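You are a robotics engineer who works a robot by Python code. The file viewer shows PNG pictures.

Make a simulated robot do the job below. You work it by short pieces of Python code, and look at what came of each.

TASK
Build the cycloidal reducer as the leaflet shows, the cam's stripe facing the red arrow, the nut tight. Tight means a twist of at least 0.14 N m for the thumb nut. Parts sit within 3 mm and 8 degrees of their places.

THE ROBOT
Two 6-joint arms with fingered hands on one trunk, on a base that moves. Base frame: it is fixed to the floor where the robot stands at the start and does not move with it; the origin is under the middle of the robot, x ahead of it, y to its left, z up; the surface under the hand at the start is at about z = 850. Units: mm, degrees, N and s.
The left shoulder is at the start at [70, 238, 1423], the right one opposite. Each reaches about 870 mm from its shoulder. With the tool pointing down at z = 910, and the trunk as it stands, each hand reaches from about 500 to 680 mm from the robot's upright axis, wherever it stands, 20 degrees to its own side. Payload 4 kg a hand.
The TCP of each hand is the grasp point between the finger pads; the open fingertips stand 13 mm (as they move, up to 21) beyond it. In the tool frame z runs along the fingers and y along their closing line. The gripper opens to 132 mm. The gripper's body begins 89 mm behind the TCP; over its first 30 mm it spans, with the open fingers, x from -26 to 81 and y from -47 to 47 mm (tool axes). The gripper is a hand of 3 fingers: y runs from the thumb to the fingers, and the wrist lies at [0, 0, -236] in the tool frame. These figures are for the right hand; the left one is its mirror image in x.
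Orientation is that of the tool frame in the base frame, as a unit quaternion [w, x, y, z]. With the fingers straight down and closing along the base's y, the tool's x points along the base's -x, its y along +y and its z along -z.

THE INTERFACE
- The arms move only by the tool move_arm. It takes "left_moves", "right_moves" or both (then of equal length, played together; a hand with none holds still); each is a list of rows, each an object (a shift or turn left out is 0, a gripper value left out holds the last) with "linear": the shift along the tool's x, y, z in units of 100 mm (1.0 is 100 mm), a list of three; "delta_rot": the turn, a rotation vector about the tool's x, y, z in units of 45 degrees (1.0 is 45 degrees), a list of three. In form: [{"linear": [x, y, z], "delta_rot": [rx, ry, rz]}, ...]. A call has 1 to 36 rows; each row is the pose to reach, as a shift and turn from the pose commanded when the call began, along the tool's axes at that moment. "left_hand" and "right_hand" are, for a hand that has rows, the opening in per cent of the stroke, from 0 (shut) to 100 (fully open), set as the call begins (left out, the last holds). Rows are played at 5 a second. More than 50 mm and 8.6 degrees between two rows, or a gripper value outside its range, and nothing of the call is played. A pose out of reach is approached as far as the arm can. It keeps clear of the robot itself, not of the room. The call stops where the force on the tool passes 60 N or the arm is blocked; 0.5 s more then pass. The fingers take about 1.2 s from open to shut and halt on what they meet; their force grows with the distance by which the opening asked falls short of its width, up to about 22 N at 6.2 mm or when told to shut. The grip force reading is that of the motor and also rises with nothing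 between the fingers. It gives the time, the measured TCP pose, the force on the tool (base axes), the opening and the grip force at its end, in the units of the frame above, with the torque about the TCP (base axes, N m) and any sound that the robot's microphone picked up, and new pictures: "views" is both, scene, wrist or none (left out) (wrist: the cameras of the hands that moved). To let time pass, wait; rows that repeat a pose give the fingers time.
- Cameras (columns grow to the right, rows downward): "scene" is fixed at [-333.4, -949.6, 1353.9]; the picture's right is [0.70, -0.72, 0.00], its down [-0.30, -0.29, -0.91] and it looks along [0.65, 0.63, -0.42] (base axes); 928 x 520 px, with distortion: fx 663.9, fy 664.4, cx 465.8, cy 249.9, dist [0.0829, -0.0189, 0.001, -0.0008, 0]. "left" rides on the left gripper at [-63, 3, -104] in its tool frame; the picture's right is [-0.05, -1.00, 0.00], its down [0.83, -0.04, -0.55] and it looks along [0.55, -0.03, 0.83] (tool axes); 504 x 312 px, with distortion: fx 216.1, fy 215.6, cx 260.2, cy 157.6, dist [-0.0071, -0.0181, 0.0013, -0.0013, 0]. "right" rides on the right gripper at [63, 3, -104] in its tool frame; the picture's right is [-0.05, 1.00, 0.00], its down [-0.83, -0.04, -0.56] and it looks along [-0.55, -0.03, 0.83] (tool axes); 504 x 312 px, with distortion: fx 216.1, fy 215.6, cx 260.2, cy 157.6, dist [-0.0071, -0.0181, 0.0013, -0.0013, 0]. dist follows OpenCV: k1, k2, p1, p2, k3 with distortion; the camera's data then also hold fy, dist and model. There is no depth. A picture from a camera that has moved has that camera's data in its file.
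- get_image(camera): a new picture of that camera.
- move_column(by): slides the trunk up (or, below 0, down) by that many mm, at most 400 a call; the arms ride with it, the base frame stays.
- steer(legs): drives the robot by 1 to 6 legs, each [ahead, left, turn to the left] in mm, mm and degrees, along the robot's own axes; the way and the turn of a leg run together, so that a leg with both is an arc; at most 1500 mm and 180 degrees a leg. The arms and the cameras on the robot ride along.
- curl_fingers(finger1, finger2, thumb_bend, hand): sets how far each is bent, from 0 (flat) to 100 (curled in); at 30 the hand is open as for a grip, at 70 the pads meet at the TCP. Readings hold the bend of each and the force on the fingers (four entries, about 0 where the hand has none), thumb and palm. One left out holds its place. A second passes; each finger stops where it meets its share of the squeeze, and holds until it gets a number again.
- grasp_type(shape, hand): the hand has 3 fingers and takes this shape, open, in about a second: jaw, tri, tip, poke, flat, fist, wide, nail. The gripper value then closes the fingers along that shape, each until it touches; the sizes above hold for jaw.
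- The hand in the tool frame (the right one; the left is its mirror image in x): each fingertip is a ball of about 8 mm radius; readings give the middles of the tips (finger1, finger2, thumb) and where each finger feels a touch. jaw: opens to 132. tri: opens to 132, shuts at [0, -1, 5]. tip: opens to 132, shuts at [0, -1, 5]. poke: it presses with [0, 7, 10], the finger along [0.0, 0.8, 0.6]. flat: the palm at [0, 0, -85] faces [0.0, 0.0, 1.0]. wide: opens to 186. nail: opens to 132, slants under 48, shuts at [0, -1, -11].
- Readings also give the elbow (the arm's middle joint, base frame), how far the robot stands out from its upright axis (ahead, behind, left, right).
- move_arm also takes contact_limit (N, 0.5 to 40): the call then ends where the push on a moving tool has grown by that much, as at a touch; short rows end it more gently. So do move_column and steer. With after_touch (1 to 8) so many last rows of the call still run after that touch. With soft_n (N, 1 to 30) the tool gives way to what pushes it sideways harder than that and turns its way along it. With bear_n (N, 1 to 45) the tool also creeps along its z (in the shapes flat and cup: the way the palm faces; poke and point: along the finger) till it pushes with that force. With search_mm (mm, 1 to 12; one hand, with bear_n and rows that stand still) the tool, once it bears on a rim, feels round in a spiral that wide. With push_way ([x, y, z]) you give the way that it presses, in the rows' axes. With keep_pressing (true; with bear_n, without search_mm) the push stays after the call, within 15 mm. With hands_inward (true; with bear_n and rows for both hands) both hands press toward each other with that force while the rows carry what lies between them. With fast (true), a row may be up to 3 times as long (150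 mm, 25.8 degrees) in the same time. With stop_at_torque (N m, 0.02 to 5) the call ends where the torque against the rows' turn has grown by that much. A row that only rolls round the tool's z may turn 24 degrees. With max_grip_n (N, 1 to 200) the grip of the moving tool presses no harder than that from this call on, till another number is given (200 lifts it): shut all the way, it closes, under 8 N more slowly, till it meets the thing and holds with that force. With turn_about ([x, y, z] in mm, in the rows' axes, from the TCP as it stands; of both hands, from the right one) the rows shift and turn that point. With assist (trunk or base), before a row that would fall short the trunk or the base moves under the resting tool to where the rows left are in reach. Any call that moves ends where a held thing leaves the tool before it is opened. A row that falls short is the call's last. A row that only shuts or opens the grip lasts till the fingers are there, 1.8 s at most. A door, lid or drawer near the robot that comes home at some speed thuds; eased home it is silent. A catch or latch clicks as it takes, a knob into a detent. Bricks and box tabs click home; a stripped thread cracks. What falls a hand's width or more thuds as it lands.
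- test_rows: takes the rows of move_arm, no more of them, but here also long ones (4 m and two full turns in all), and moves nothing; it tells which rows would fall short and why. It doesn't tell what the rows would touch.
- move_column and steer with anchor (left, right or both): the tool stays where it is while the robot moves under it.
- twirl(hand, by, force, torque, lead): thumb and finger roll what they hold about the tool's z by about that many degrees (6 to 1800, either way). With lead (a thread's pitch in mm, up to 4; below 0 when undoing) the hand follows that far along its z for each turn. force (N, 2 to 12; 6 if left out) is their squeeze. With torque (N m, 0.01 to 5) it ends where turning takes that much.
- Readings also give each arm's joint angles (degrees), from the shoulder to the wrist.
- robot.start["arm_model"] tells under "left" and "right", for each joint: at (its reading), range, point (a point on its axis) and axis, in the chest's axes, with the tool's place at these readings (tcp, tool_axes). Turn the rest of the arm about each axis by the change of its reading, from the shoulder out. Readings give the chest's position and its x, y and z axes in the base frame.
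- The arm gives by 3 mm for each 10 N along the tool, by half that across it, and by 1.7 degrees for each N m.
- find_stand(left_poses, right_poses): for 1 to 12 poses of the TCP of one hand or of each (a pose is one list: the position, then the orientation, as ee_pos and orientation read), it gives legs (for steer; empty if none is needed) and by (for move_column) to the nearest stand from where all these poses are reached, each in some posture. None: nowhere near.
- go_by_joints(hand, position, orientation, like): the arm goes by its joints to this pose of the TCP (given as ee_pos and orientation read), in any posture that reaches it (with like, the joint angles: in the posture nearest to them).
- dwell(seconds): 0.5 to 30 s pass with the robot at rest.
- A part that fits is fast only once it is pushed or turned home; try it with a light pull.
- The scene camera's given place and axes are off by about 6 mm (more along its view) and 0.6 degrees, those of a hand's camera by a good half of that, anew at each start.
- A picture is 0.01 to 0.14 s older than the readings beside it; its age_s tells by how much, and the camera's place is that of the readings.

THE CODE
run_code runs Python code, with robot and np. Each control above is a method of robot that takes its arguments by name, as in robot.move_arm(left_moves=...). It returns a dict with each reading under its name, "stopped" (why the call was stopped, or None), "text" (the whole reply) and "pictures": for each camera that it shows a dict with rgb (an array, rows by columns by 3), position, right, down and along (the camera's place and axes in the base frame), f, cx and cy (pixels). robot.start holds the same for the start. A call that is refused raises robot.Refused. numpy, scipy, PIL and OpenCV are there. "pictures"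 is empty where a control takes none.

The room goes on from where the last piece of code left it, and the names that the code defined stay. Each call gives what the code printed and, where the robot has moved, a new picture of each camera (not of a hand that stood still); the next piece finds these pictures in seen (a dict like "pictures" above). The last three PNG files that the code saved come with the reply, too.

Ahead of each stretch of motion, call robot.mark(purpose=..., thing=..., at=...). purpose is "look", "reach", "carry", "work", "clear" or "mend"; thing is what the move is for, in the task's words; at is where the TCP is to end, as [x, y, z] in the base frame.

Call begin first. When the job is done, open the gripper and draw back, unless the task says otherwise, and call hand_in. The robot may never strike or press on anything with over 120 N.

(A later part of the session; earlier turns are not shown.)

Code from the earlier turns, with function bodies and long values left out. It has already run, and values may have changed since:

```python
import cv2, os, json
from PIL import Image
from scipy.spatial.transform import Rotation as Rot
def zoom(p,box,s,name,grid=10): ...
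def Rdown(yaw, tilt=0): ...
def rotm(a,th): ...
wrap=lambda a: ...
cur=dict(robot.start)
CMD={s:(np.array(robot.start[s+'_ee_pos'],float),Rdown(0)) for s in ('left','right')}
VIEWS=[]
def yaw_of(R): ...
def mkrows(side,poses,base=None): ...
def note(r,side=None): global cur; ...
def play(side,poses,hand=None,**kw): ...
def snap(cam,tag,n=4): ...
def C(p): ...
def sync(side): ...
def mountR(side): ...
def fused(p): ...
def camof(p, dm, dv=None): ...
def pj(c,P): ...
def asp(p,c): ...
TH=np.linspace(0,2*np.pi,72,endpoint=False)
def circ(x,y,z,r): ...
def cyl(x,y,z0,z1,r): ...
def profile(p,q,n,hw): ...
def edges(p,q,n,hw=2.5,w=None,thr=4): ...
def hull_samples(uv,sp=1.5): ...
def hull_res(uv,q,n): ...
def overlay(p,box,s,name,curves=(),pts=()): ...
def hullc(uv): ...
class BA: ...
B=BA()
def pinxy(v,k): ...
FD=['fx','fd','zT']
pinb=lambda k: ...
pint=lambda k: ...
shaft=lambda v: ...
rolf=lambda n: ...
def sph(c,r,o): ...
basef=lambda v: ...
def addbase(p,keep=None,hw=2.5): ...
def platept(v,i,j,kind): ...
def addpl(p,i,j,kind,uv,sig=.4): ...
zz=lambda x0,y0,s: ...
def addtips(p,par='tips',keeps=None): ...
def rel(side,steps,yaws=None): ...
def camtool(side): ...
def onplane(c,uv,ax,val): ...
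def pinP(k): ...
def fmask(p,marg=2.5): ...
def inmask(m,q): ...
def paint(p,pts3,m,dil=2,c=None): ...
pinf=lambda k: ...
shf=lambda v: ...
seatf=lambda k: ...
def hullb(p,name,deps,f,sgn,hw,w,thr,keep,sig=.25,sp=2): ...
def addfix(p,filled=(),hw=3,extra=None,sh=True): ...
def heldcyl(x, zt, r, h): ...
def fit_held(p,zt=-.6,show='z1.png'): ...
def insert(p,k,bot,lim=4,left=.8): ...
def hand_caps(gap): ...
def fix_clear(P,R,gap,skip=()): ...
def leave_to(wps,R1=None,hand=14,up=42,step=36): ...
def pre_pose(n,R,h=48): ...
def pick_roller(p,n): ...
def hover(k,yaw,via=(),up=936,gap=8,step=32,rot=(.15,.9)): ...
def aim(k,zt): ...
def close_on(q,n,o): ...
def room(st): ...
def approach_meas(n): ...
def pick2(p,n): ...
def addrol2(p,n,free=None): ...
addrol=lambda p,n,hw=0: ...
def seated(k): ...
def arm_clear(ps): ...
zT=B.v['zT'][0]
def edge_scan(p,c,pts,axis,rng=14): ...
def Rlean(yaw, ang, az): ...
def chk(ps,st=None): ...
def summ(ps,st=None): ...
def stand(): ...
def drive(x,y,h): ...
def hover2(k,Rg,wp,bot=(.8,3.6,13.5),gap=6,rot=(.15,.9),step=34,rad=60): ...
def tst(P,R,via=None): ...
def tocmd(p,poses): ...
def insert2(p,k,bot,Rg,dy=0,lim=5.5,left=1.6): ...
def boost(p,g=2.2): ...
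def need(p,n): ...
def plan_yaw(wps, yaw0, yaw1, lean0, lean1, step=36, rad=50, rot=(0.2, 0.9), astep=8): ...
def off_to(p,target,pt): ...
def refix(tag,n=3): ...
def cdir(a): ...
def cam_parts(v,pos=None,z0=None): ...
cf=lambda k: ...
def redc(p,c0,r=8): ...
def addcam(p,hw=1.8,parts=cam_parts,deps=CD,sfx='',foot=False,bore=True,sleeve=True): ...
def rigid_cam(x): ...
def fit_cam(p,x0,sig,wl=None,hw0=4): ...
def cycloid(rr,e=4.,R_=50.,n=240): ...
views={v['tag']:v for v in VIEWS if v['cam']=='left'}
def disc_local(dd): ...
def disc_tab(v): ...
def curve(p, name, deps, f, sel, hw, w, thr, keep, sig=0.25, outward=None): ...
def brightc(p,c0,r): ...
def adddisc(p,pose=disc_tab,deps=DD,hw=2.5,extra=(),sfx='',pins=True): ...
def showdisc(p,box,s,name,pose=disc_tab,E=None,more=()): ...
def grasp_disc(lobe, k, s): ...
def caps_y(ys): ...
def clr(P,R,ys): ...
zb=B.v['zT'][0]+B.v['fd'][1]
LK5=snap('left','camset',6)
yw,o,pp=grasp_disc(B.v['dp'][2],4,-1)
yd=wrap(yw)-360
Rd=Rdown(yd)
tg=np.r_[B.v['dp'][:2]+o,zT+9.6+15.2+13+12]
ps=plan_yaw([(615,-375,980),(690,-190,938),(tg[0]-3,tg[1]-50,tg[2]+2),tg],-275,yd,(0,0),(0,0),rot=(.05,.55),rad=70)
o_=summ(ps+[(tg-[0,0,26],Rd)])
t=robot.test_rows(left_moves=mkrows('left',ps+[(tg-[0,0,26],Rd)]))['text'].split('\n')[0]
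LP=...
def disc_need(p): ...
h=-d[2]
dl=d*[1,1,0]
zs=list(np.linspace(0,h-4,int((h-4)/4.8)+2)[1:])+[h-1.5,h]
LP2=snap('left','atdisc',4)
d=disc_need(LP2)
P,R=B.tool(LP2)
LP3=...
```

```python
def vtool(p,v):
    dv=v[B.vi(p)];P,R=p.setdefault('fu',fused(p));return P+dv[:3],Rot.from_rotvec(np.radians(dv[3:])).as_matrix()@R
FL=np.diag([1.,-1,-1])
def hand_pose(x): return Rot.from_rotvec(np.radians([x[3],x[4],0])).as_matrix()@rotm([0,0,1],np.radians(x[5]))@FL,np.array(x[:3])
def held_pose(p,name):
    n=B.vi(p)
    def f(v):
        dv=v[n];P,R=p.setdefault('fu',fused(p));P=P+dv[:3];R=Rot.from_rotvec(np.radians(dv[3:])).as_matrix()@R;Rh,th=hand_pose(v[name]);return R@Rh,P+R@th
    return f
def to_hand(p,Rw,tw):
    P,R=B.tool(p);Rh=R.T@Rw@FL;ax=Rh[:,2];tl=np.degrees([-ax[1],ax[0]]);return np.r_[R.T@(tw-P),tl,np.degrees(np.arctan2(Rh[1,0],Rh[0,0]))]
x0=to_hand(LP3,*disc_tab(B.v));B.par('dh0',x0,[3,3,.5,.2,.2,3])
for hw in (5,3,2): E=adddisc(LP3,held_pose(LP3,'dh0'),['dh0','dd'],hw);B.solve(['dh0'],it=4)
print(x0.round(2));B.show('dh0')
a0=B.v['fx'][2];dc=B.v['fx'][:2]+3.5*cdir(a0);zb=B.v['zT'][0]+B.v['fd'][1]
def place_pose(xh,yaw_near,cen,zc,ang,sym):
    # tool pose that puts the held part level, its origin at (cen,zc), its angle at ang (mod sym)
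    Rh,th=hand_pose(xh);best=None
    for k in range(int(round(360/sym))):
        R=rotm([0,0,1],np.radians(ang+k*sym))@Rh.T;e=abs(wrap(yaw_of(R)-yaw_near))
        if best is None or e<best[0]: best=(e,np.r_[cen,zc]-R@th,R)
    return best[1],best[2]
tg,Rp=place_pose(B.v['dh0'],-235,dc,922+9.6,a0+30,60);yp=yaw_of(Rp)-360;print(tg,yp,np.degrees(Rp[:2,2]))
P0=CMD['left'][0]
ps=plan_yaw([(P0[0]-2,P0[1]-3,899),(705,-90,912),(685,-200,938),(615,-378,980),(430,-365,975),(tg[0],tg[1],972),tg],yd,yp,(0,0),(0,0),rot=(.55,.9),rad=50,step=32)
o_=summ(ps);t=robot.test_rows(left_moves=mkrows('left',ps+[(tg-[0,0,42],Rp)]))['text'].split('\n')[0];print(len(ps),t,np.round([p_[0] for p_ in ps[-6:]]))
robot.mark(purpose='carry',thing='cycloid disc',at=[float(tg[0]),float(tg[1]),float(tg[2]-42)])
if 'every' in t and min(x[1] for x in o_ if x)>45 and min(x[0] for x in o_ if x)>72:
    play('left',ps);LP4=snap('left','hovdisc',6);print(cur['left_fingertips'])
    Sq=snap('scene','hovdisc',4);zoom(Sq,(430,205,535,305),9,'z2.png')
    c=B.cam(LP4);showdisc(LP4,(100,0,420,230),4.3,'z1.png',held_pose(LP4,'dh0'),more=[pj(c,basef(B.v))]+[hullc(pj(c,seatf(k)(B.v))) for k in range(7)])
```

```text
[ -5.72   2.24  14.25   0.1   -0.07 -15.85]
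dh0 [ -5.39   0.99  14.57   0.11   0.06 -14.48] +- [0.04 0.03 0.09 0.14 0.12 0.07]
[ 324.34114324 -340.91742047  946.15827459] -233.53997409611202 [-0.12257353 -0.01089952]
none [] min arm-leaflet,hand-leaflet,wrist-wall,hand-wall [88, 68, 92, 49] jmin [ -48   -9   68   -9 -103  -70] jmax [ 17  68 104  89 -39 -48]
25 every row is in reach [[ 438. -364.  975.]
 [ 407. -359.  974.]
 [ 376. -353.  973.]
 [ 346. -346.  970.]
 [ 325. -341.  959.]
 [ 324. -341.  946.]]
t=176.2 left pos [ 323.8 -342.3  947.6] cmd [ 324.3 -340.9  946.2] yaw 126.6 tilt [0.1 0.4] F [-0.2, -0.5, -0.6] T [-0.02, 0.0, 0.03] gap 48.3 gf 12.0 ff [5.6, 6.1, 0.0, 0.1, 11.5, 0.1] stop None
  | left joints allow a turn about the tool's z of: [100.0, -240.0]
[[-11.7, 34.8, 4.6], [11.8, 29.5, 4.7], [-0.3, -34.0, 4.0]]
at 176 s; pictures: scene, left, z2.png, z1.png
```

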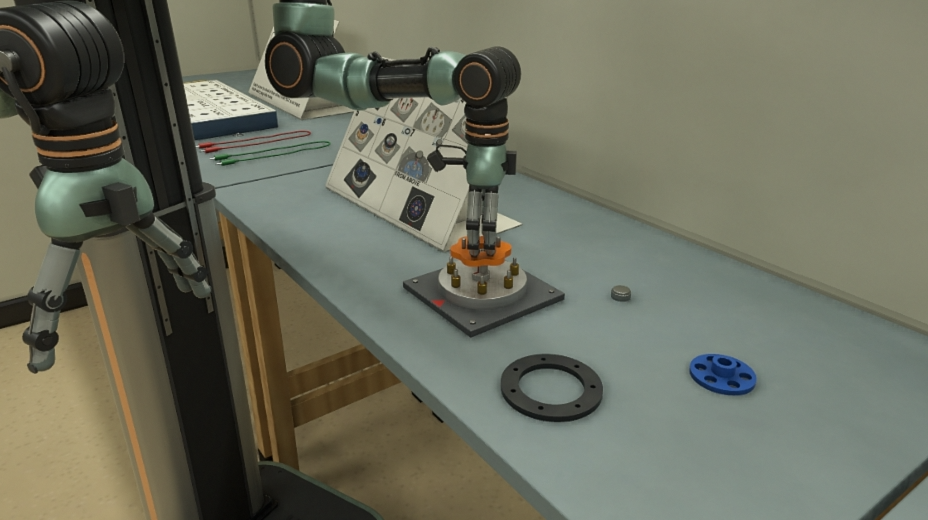

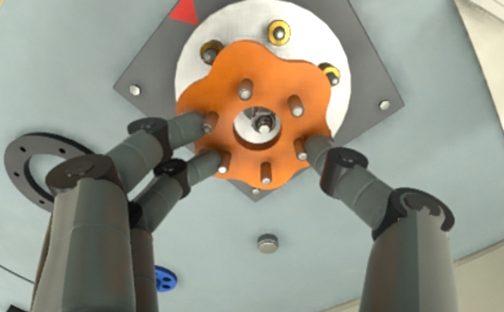

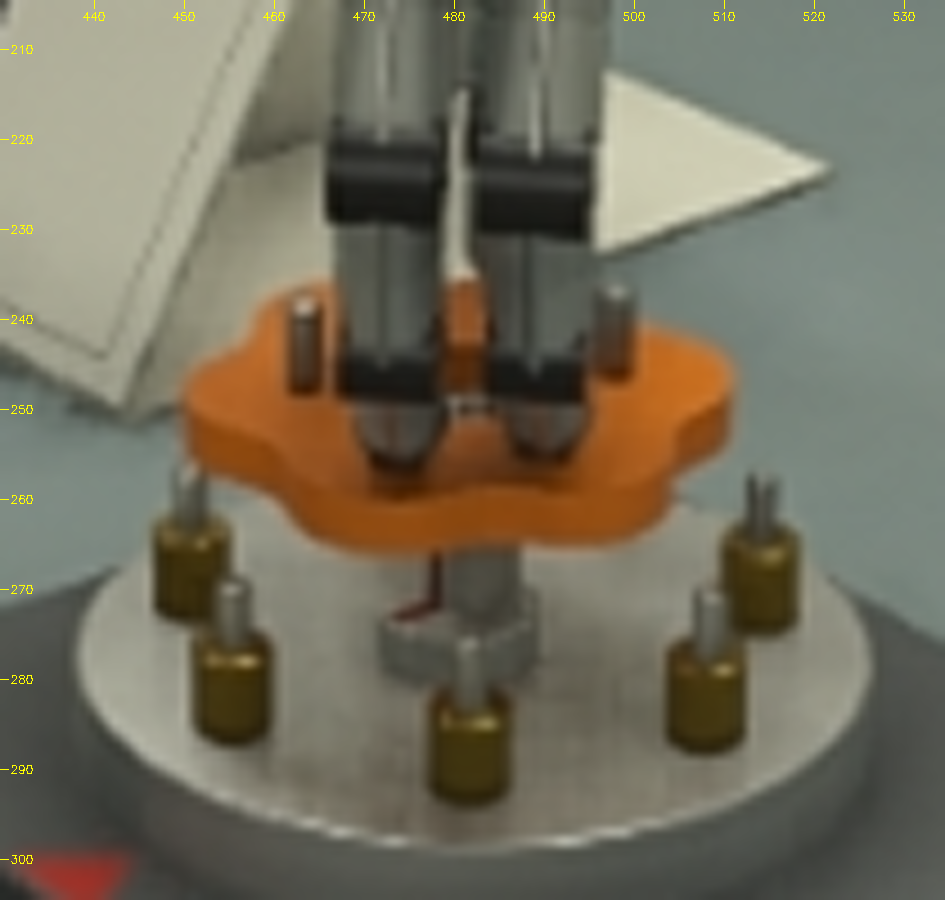

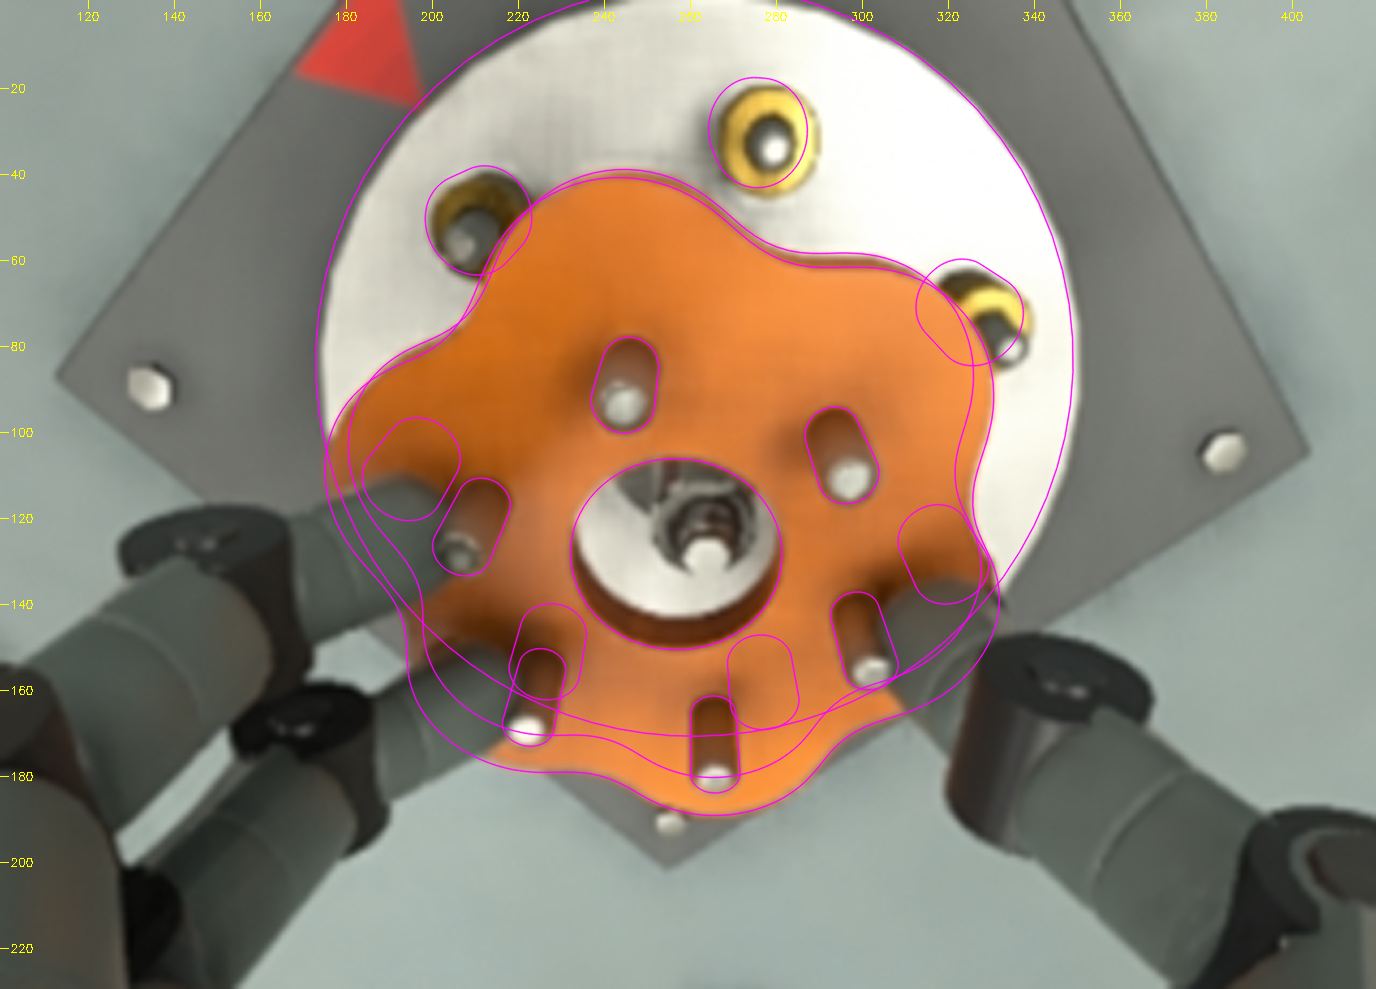

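```python
def platef(v):
    a=np.radians(v['fx'][2]);u=np.array([np.cos(a),np.sin(a)]);w=np.array([-u[1],u[0]]);h=v['pl'][3];t=np.linspace(-1,1,25)[:-1]
    sq=np.concatenate([np.outer(t,u)-w,np.outer(t,w)+u,np.outer(-t,u)+w,np.outer(-t,w)-u])*h+v['fx'][:2]
    return np.c_[sq,np.full(len(sq),v['zT'][0]+v['pl'][1])]
def addfix2(p,occ,hw=3,rollers=True):
    c=B.cam(p);m=fmask(p).copy();v=B.v
    for x in occ: m=paint(p,x,m,3,c)
    mm=m
    for k in range(7): mm=paint(p,np.r_[pinf(k)(v),seatf(k)(v)],mm,3,c)
    E=[hullb(p,'base',FD,basef,1,hw,(.33,.33,.33),8,lambda q,n:~inmask(mm,q),sp=3)]
    mb=paint(p,cyl(*v['fx'][:2],v['zT'][0]+10,v['zT'][0]+v['fd'][1],v['fd'][4]),mm,3,c)
    X=platef(v);out=np.roll(X,-1,0)-np.roll(X,1,0);out=np.c_[out[:,1],-out[:,0]];out*=np.sign(((X[:,:2]-v['fx'][:2])*out).sum(1))[:,None]
    far=(((c[0]-X)[:,:2]*out).sum(1)<0)&(np.arange(len(X))%24>0)&(((X-c[0])@c[1][2])>40)
    if far.sum()>3:
        uv=pj(c,X);sel=np.where(far&(uv[:,0]>4)&(uv[:,0]<499)&(uv[:,1]>4)&(uv[:,1]<307))[0]
        if len(sel)>3: E.append(curve(p,'plate',FD+['pl'],platef,sel,hw,(-.2,-.4,-.4),5,lambda q,n:~inmask(mb,q),sig=.35))
    if rollers:
        for k in range(7):
            mo=paint(p,pinf(k)(v)[len(TH):],m,3,c);mo=paint(p,cyl(*pinxy(v,k),v['zT'][0]+v['fd'][1]+14,v['zT'][0]+v['fd'][2],3),mo,2,c)
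            inb=np.zeros_like(m);cv2.fillConvexPoly(inb,np.round(hullc(pj(c,basef(v)))).astype(np.int32),1);inb=cv2.erode(inb,np.ones((7,7),np.uint8))
            E.append(hullb(p,'seat%d'%k,FD+['rol'],seatf(k),-1,hw,(0,-.3,-.7),8,lambda q,n:~inmask(mo,q)&inmask(inb,q),sig=.55))
    return np.concatenate(E)
def disc_occ(p,name):
    Rr,t=held_pose(p,name)(B.v);g=disc_local(B.v['dd']);A=g['prof']@Rr.T+t;F=g['foot']@Rr.T+t;out=[]
    for k in range(12): i=np.arange(k*20,k*20+21)%240;out.append(np.r_[A[i],F[i],t[None]])
    return out+[x@Rr.T+t for x in g['pinb']]
for p_ in (LK5,views['hov1'],views['hov2'],views['hov4'],views['hovcam']): addfix2(p_,[cyl(*B.v['fx'][:2],zb,zb+70,19)],2.5,False)
B.solve();B.show('pl','fx','fd')
def look_disc(tag,p=None):
    p=p or snap('left',tag,5);nm='dh_'+tag;B.par(nm,B.v['dh0'].copy(),[2,2,.5,1,1,2])
    for hw in (5,3,2):
        E1=adddisc(p,held_pose(p,nm),[nm,'dd'],min(hw,3));E2=addfix2(p,disc_occ(p,nm),hw);B.solve([nm,B.vi(p),'b'+B.vi(p)],it=4)
    Rr,t=held_pose(p,nm)(B.v);a0=B.v['fx'][2];dc=B.v['fx'][:2]+3.45*cdir(a0);zb=B.v['zT'][0]+B.v['fd'][1]
    da=(a0+30-np.degrees(np.arctan2(Rr[1,0],Rr[0,0]))+30)%60-30;bot=t-Rr[:,2]*B.v['dd'][2];d=np.r_[dc,zb]-bot
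    print('in hand',B.v[nm].round(2),'dv',B.v[B.vi(p)].round(2),'| need',d.round(2),'dyaw',round(da,2),'tilt',np.degrees(Rr[:2,2]).round(2))
    c=B.cam(p);showdisc(p,(100,0,420,230),4.3,'z1.png',held_pose(p,nm),np.r_[E1,E2],more=[pj(c,basef(B.v))]+[hullc(pj(c,seatf(k)(B.v))) for k in range(7)]);return p,d,da
p,d,da=look_disc('a',LP4)
def turn_about(dP,da,piv):
    Pc,Rc_=CMD['left'];Rz=rotm([0,0,1],np.radians(da));return Pc+dP+(Rz-np.eye(3))@(-np.array(piv)),Rz@Rc_
def pivot(p,nm): P,R=B.tool(p);return R@np.array(B.v[nm][:3])
h=-d[2]-16.5;pv=pivot(p,'dh_a');zs=[1,4]+list(np.linspace(4,h-3,6)[1:])+[h-1,h]
play('left',[turn_about(d*[1,1,0]*min(1,(i+1)/2)-[0,0,z],da*min(1,(i+1)/2),pv) for i,z in enumerate(zs)],contact_limit=4)
p,d,da=look_disc('b')
```

```text
pl [75.07 10.31  3.03 89.82] +- [0.12 0.28 0.33 0.14]
fx [ 323.77 -337.72  170.94] +- [0.13 0.13 0.03]
fd [49.95 29.45 56.64 74.97 67.37  2.86] +- [0.06 0.22 0.24 0.42 0.09 0.04]
in hand [ -5.34   0.92  14.77   0.08  -0.07 -14.19] dv [-1.4   0.11 -0.85 -0.01  0.04  0.08] | need [  1.28   1.28 -41.59] dyaw 0.01 tilt [-0.02 -0.42]
t=179.2 left pos [ 326.  -339.7  921.9] cmd [ 325.6 -339.6  921.1] yaw 126.6 tilt [0.1 0.4] F [0.7, -0.5, -0.3] T [0.0, 0.02, 0.01] gap 48.3 gf 11.2 ff [5.5, 6.2, 0.0, 0.0, 11.4, 0.0] stop None
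  | left joints allow a turn about the tool's z of: [100.0, -240.0]
in hand [ -5.26   0.91  14.81   0.22   0.39 -14.23] dv [-0.47 -0.   -0.78 -0.01  0.01  0.13] | need [ -1.07  -1.02 -16.78] dyaw -0.04 tilt [-0.37 -0.16]
at 179 s; pictures: scene, left, z1.png
```

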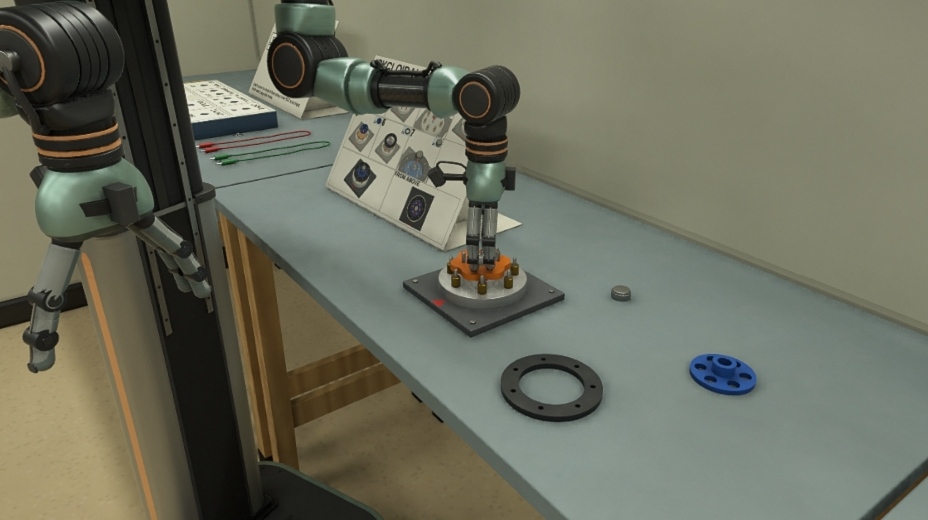

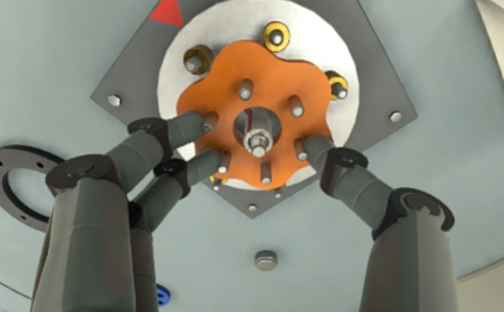

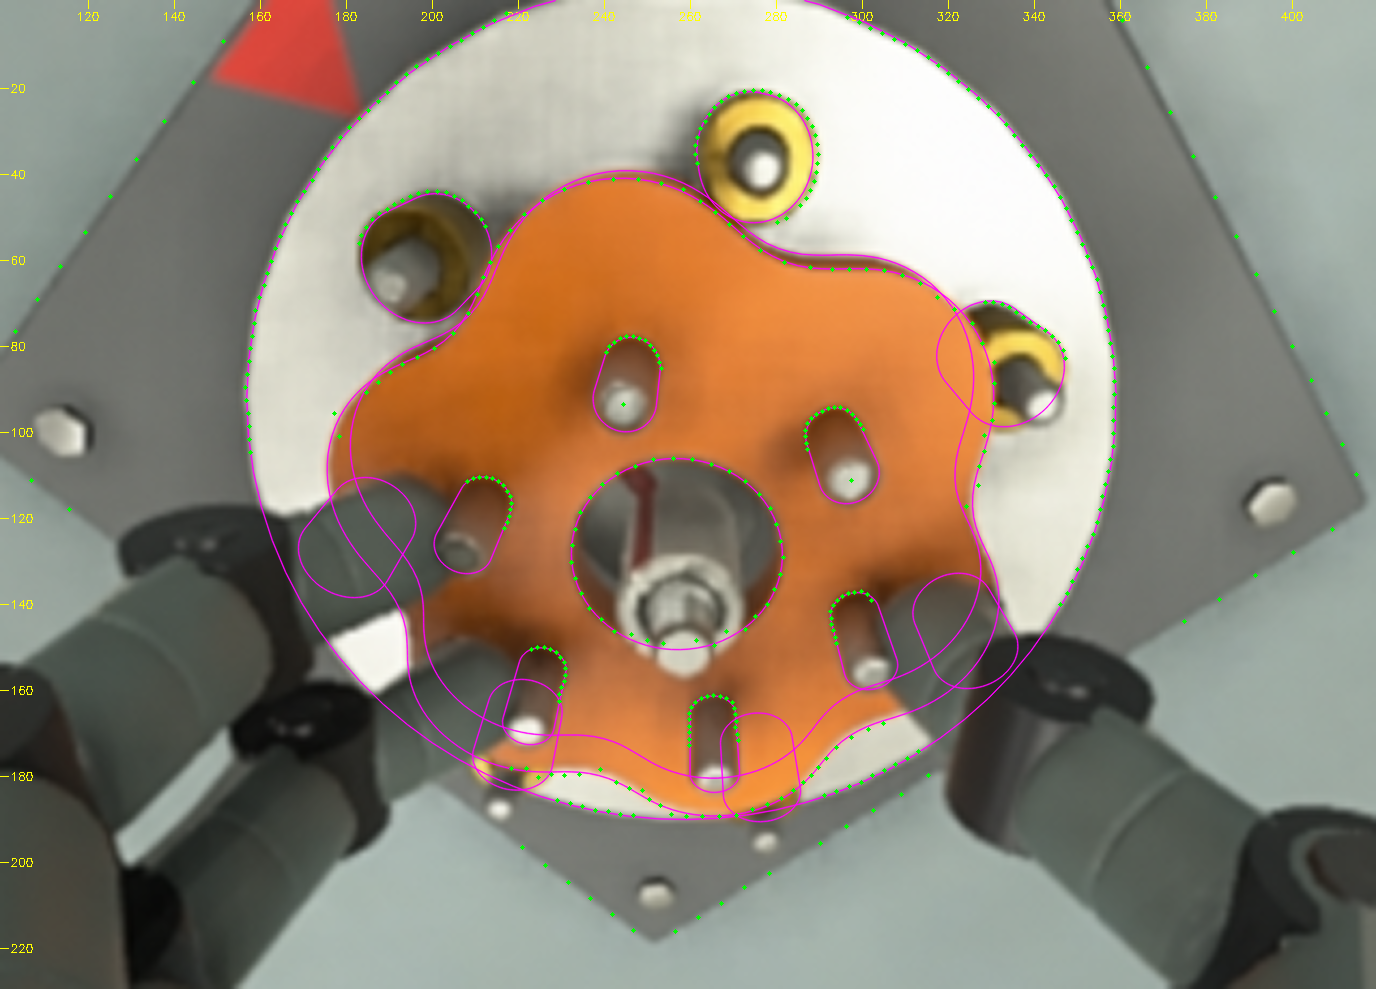

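```python
play('left',rel('left',[(-.8,-.7,-.5),(-1.25,-1.15,-1.2)]))
p,d,da=look_disc('c')
if np.linalg.norm(d[:2])<.75:
    h=-d[2];dl=d*[.8,.8,0]
    play('left',rel('left',[dl-[0,0,z] for z in (.5,1.3,2.1,3,4,5,6,7,8.5,10.5,12.5,h-1.5,h-.5,h+.5)]),contact_limit=5)
    p,d,da=look_disc('d')
```

```text
t=179.9 left pos [ 322.6 -341.6  920.4] cmd [ 324.4 -340.8  919.9] yaw 126.6 tilt [0.  0.3] F [1.1, 1.0, -0.9] T [0.01, -0.03, -0.06] gap 48.3 gf 12.0 ff [5.4, 6.0, 0.1, 0.1, 11.7, 0.1] stop None
  | left joints allow a turn about the tool's z of: [100.0, -240.0]
in hand [ -5.29   0.91  14.8    0.49   0.17 -14.28] dv [ 0.06  0.59 -0.34 -0.   -0.01  0.13] | need [  0.6    0.5  -15.33] dyaw -0.12 tilt [-0.5  -0.41]
at 180 s; pictures: scene, z1.png
```

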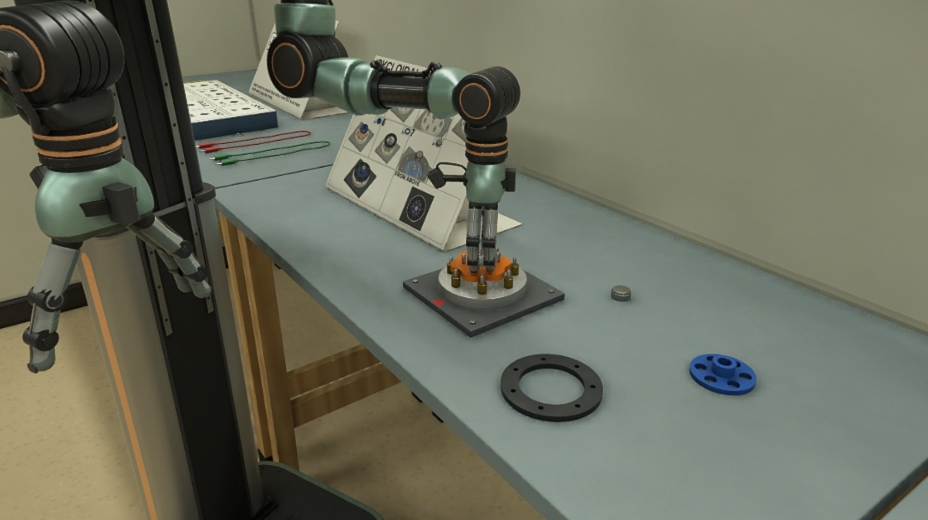

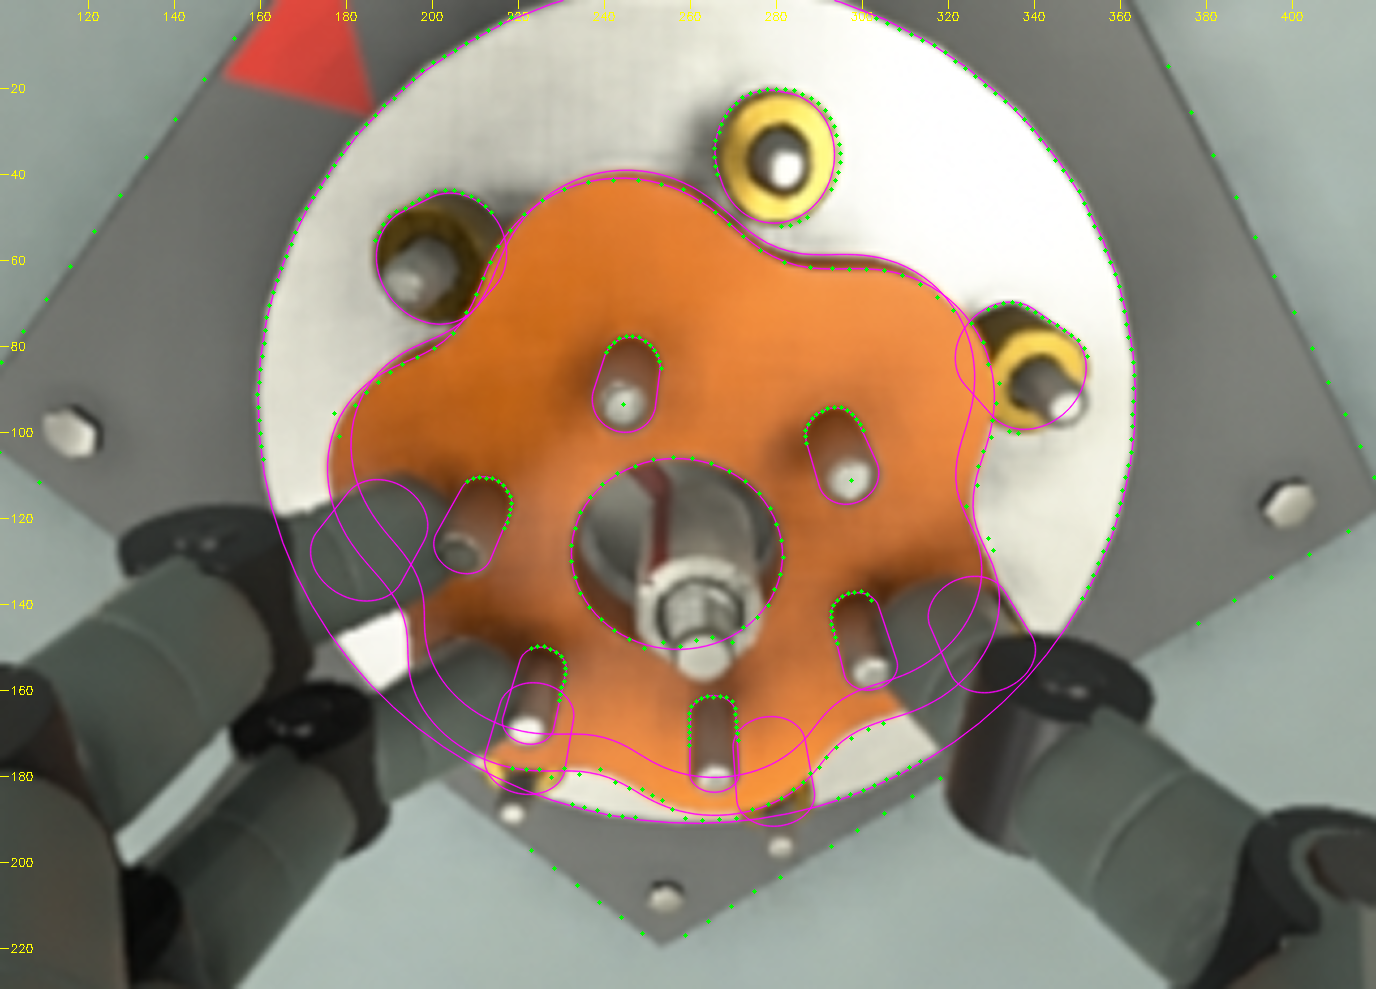

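```python
h=-d[2];dl=d*[.7,.7,0]
play('left',rel('left',[dl-[0,0,z] for z in (.2,1,1.9,2.8,3.8,4.8,5.8,7,8.5,10.5,12.5,h-1.5,h-.5,h+.5)]),contact_limit=5)
p,d,da=look_disc('d');print(cur['left_fingertips'],cur['left_bend'])
```

```text
t=183.0 left pos [ 324.  -340.5  905.8] cmd [ 324.8 -340.4  904. ] yaw 126.6 tilt [0.  0.3] F [0.1, 0.0, 0.3] T [-0.03, 0.05, -0.01] gap 48.5 gf 11.7 ff [5.2, 6.2, 0.0, 0.0, 11.4, 0.0] stop None
  | left joints allow a turn about the tool's z of: [100.0, -240.0]
in hand [ -5.28   0.97  14.77  -0.29   0.78 -13.92] dv [ 0.01 -0.8  -0.41 -0.07  0.01  0.12] | need [-0.51  0.32 -0.52] dyaw 0.21 tilt [-0.22  0.56]
[[-12.2, 35.1, 5.2], [11.8, 29.5, 4.7], [-0.3, -34.0, 4.0]] [53.0, 58.0, 55.0]
at 183 s; pictures: scene, left, z1.png
```

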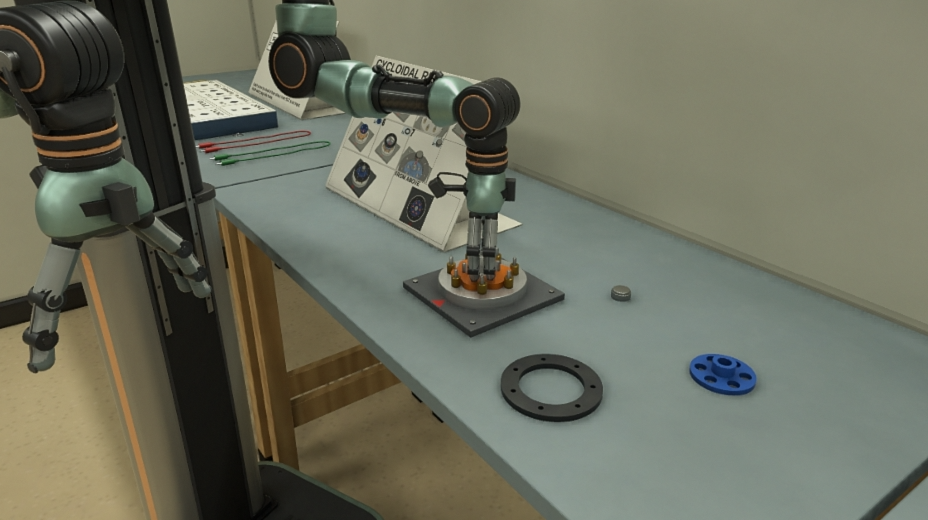

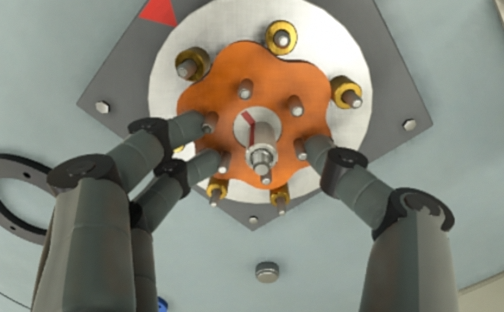

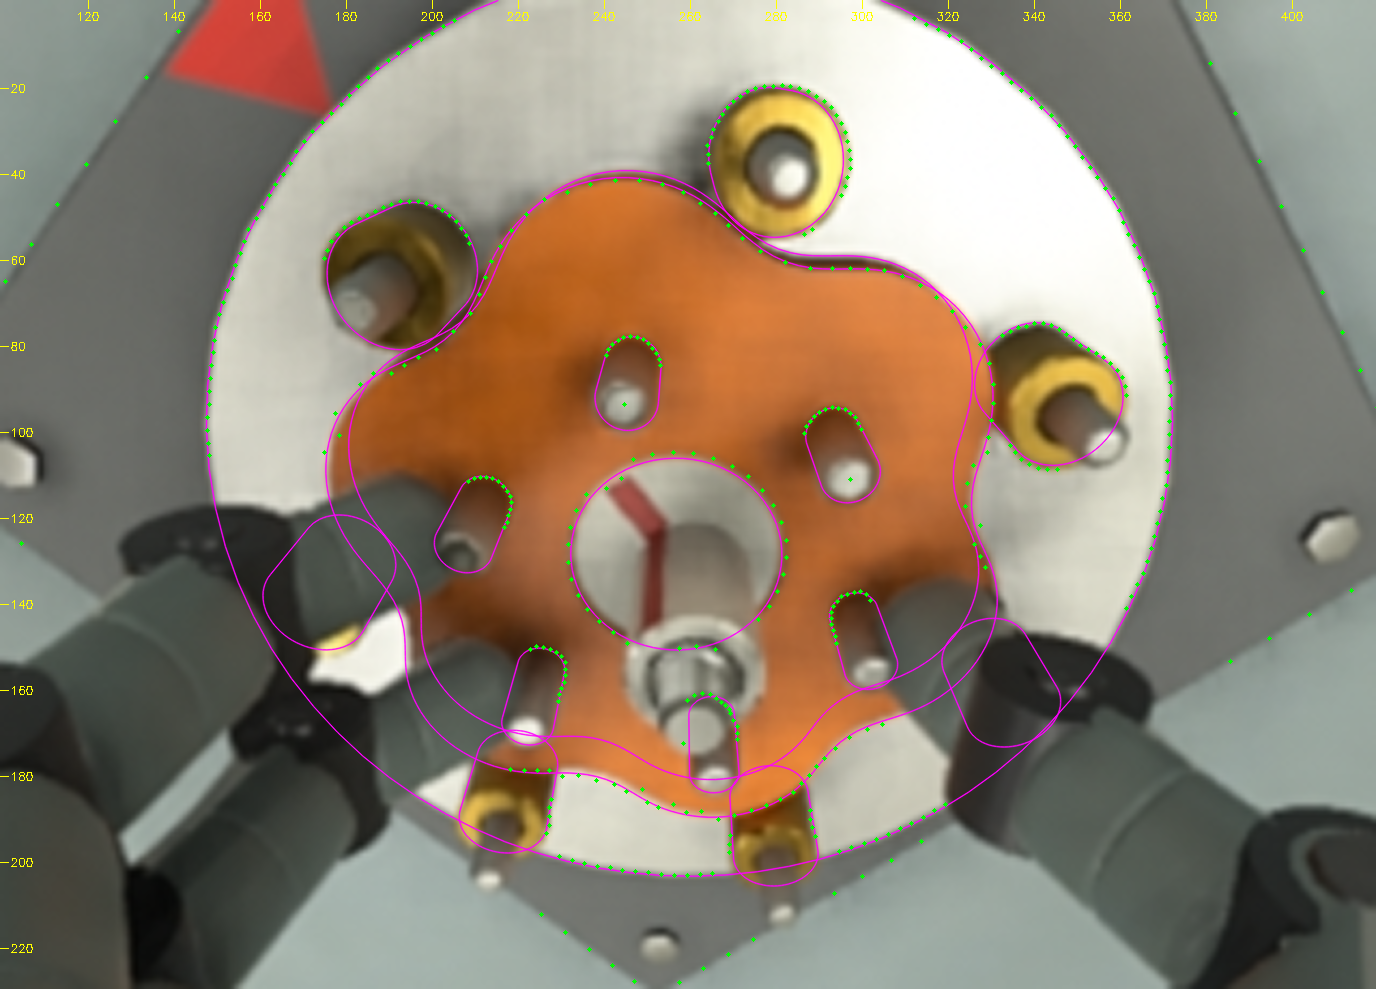

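```python
P,R=B.tool(p);print([round(clr(P,R,ys),1) for ys in ([35,29.5,-34],[39.5,34,-38.5],[40.5,35,-39.5])])
robot.mark(purpose='clear',thing='cycloid disc',at=[float(P[0]),float(P[1]),960.])
r=note(robot.curl_fingers(finger1=50.3,finger2=54.8,thumb_bend=52.2,hand='left'),'left');print(cur['left_fingertips'],cur['left_bend'])
q=snap('left','reldisc',2);zoom(q,(150,70,370,220),5,'z1.png')
```

```text
[np.float64(5.4), np.float64(2.8), np.float64(2.4)]
t=184.0 left pos [ 323.8 -340.4  905.8] cmd [ 324.8 -340.4  904. ] yaw 126.6 tilt [0.1 0.4] F [0.1, 0.8, 0.8] T [0.03, -0.04, 0.03] gap 67.0 gf 0.0 ff [0.0, 0.1, 0.1, 0.0, 0.0, 0.0] stop None
[[-12.1, 41.9, 5.7], [12.1, 34.9, 5.1], [0.2, -40.0, 3.7]] [50.0, 54.0, 51.0]
at 184 s; pictures: scene, left, z1.png
```

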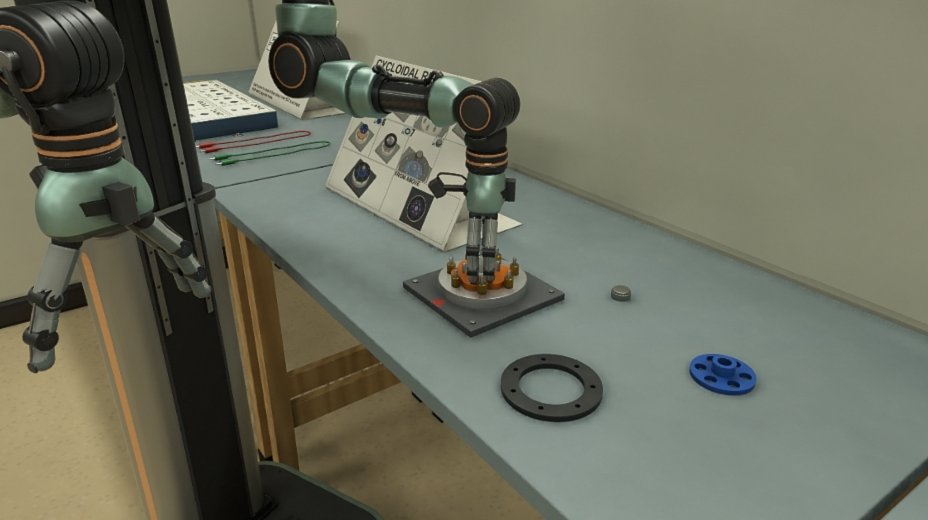

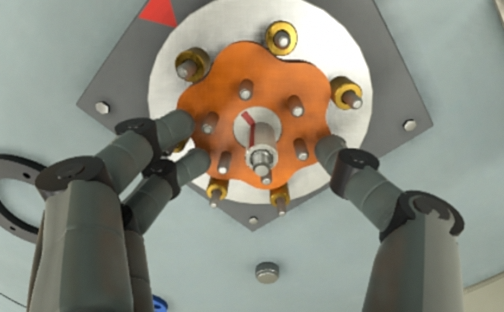

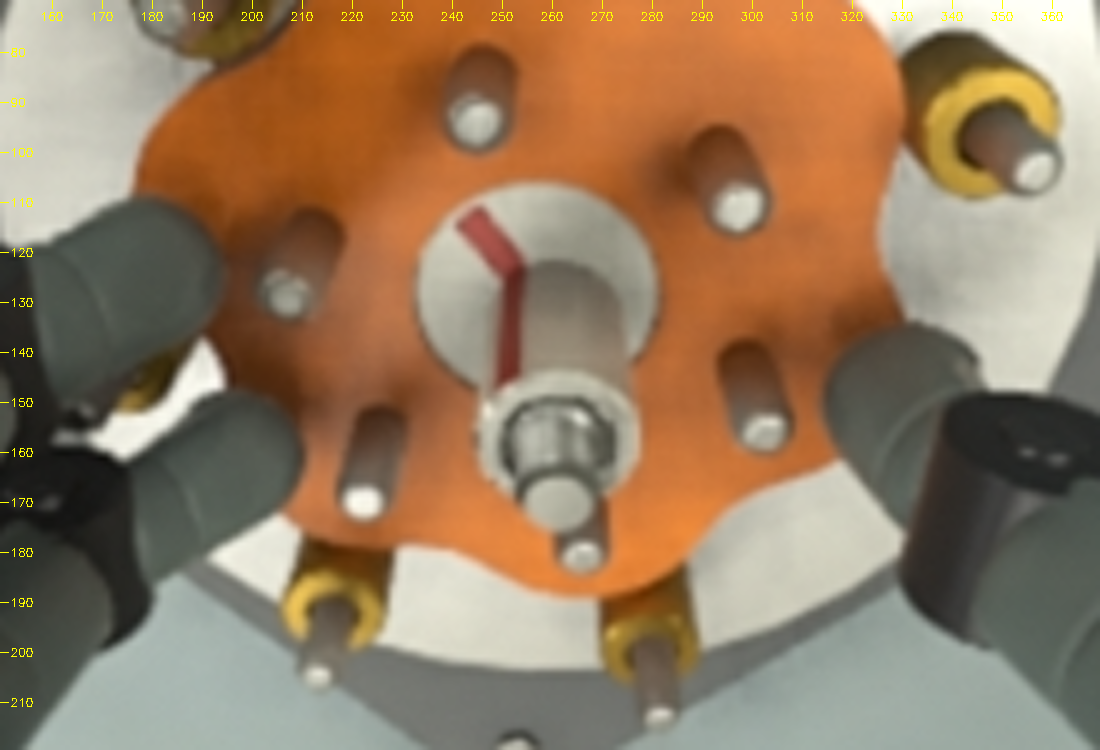

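```python
import inspect
SC=snap('scene','discrel',4)
Image.fromarray(cv2.resize(SC['rgb'],None,fx=1.6,fy=1.6,interpolation=cv2.INTER_CUBIC)).save('z1.png')
LB=VIEWS[29]
Image.fromarray(cv2.resize(boost(LB)['rgb'],None,fx=3,fy=3,interpolation=cv2.INTER_CUBIC)).save('z2.png')
print(LB['ee'][0],yaw_of(LB['ee'][1]))
zoom(SC,(560,270,928,480),4,'z3.png',20)
```

```text
[ 323.3 -612.6  953.2] -105.11422114031463
at 184 s; pictures: z1.png, z2.png, z3.png
```

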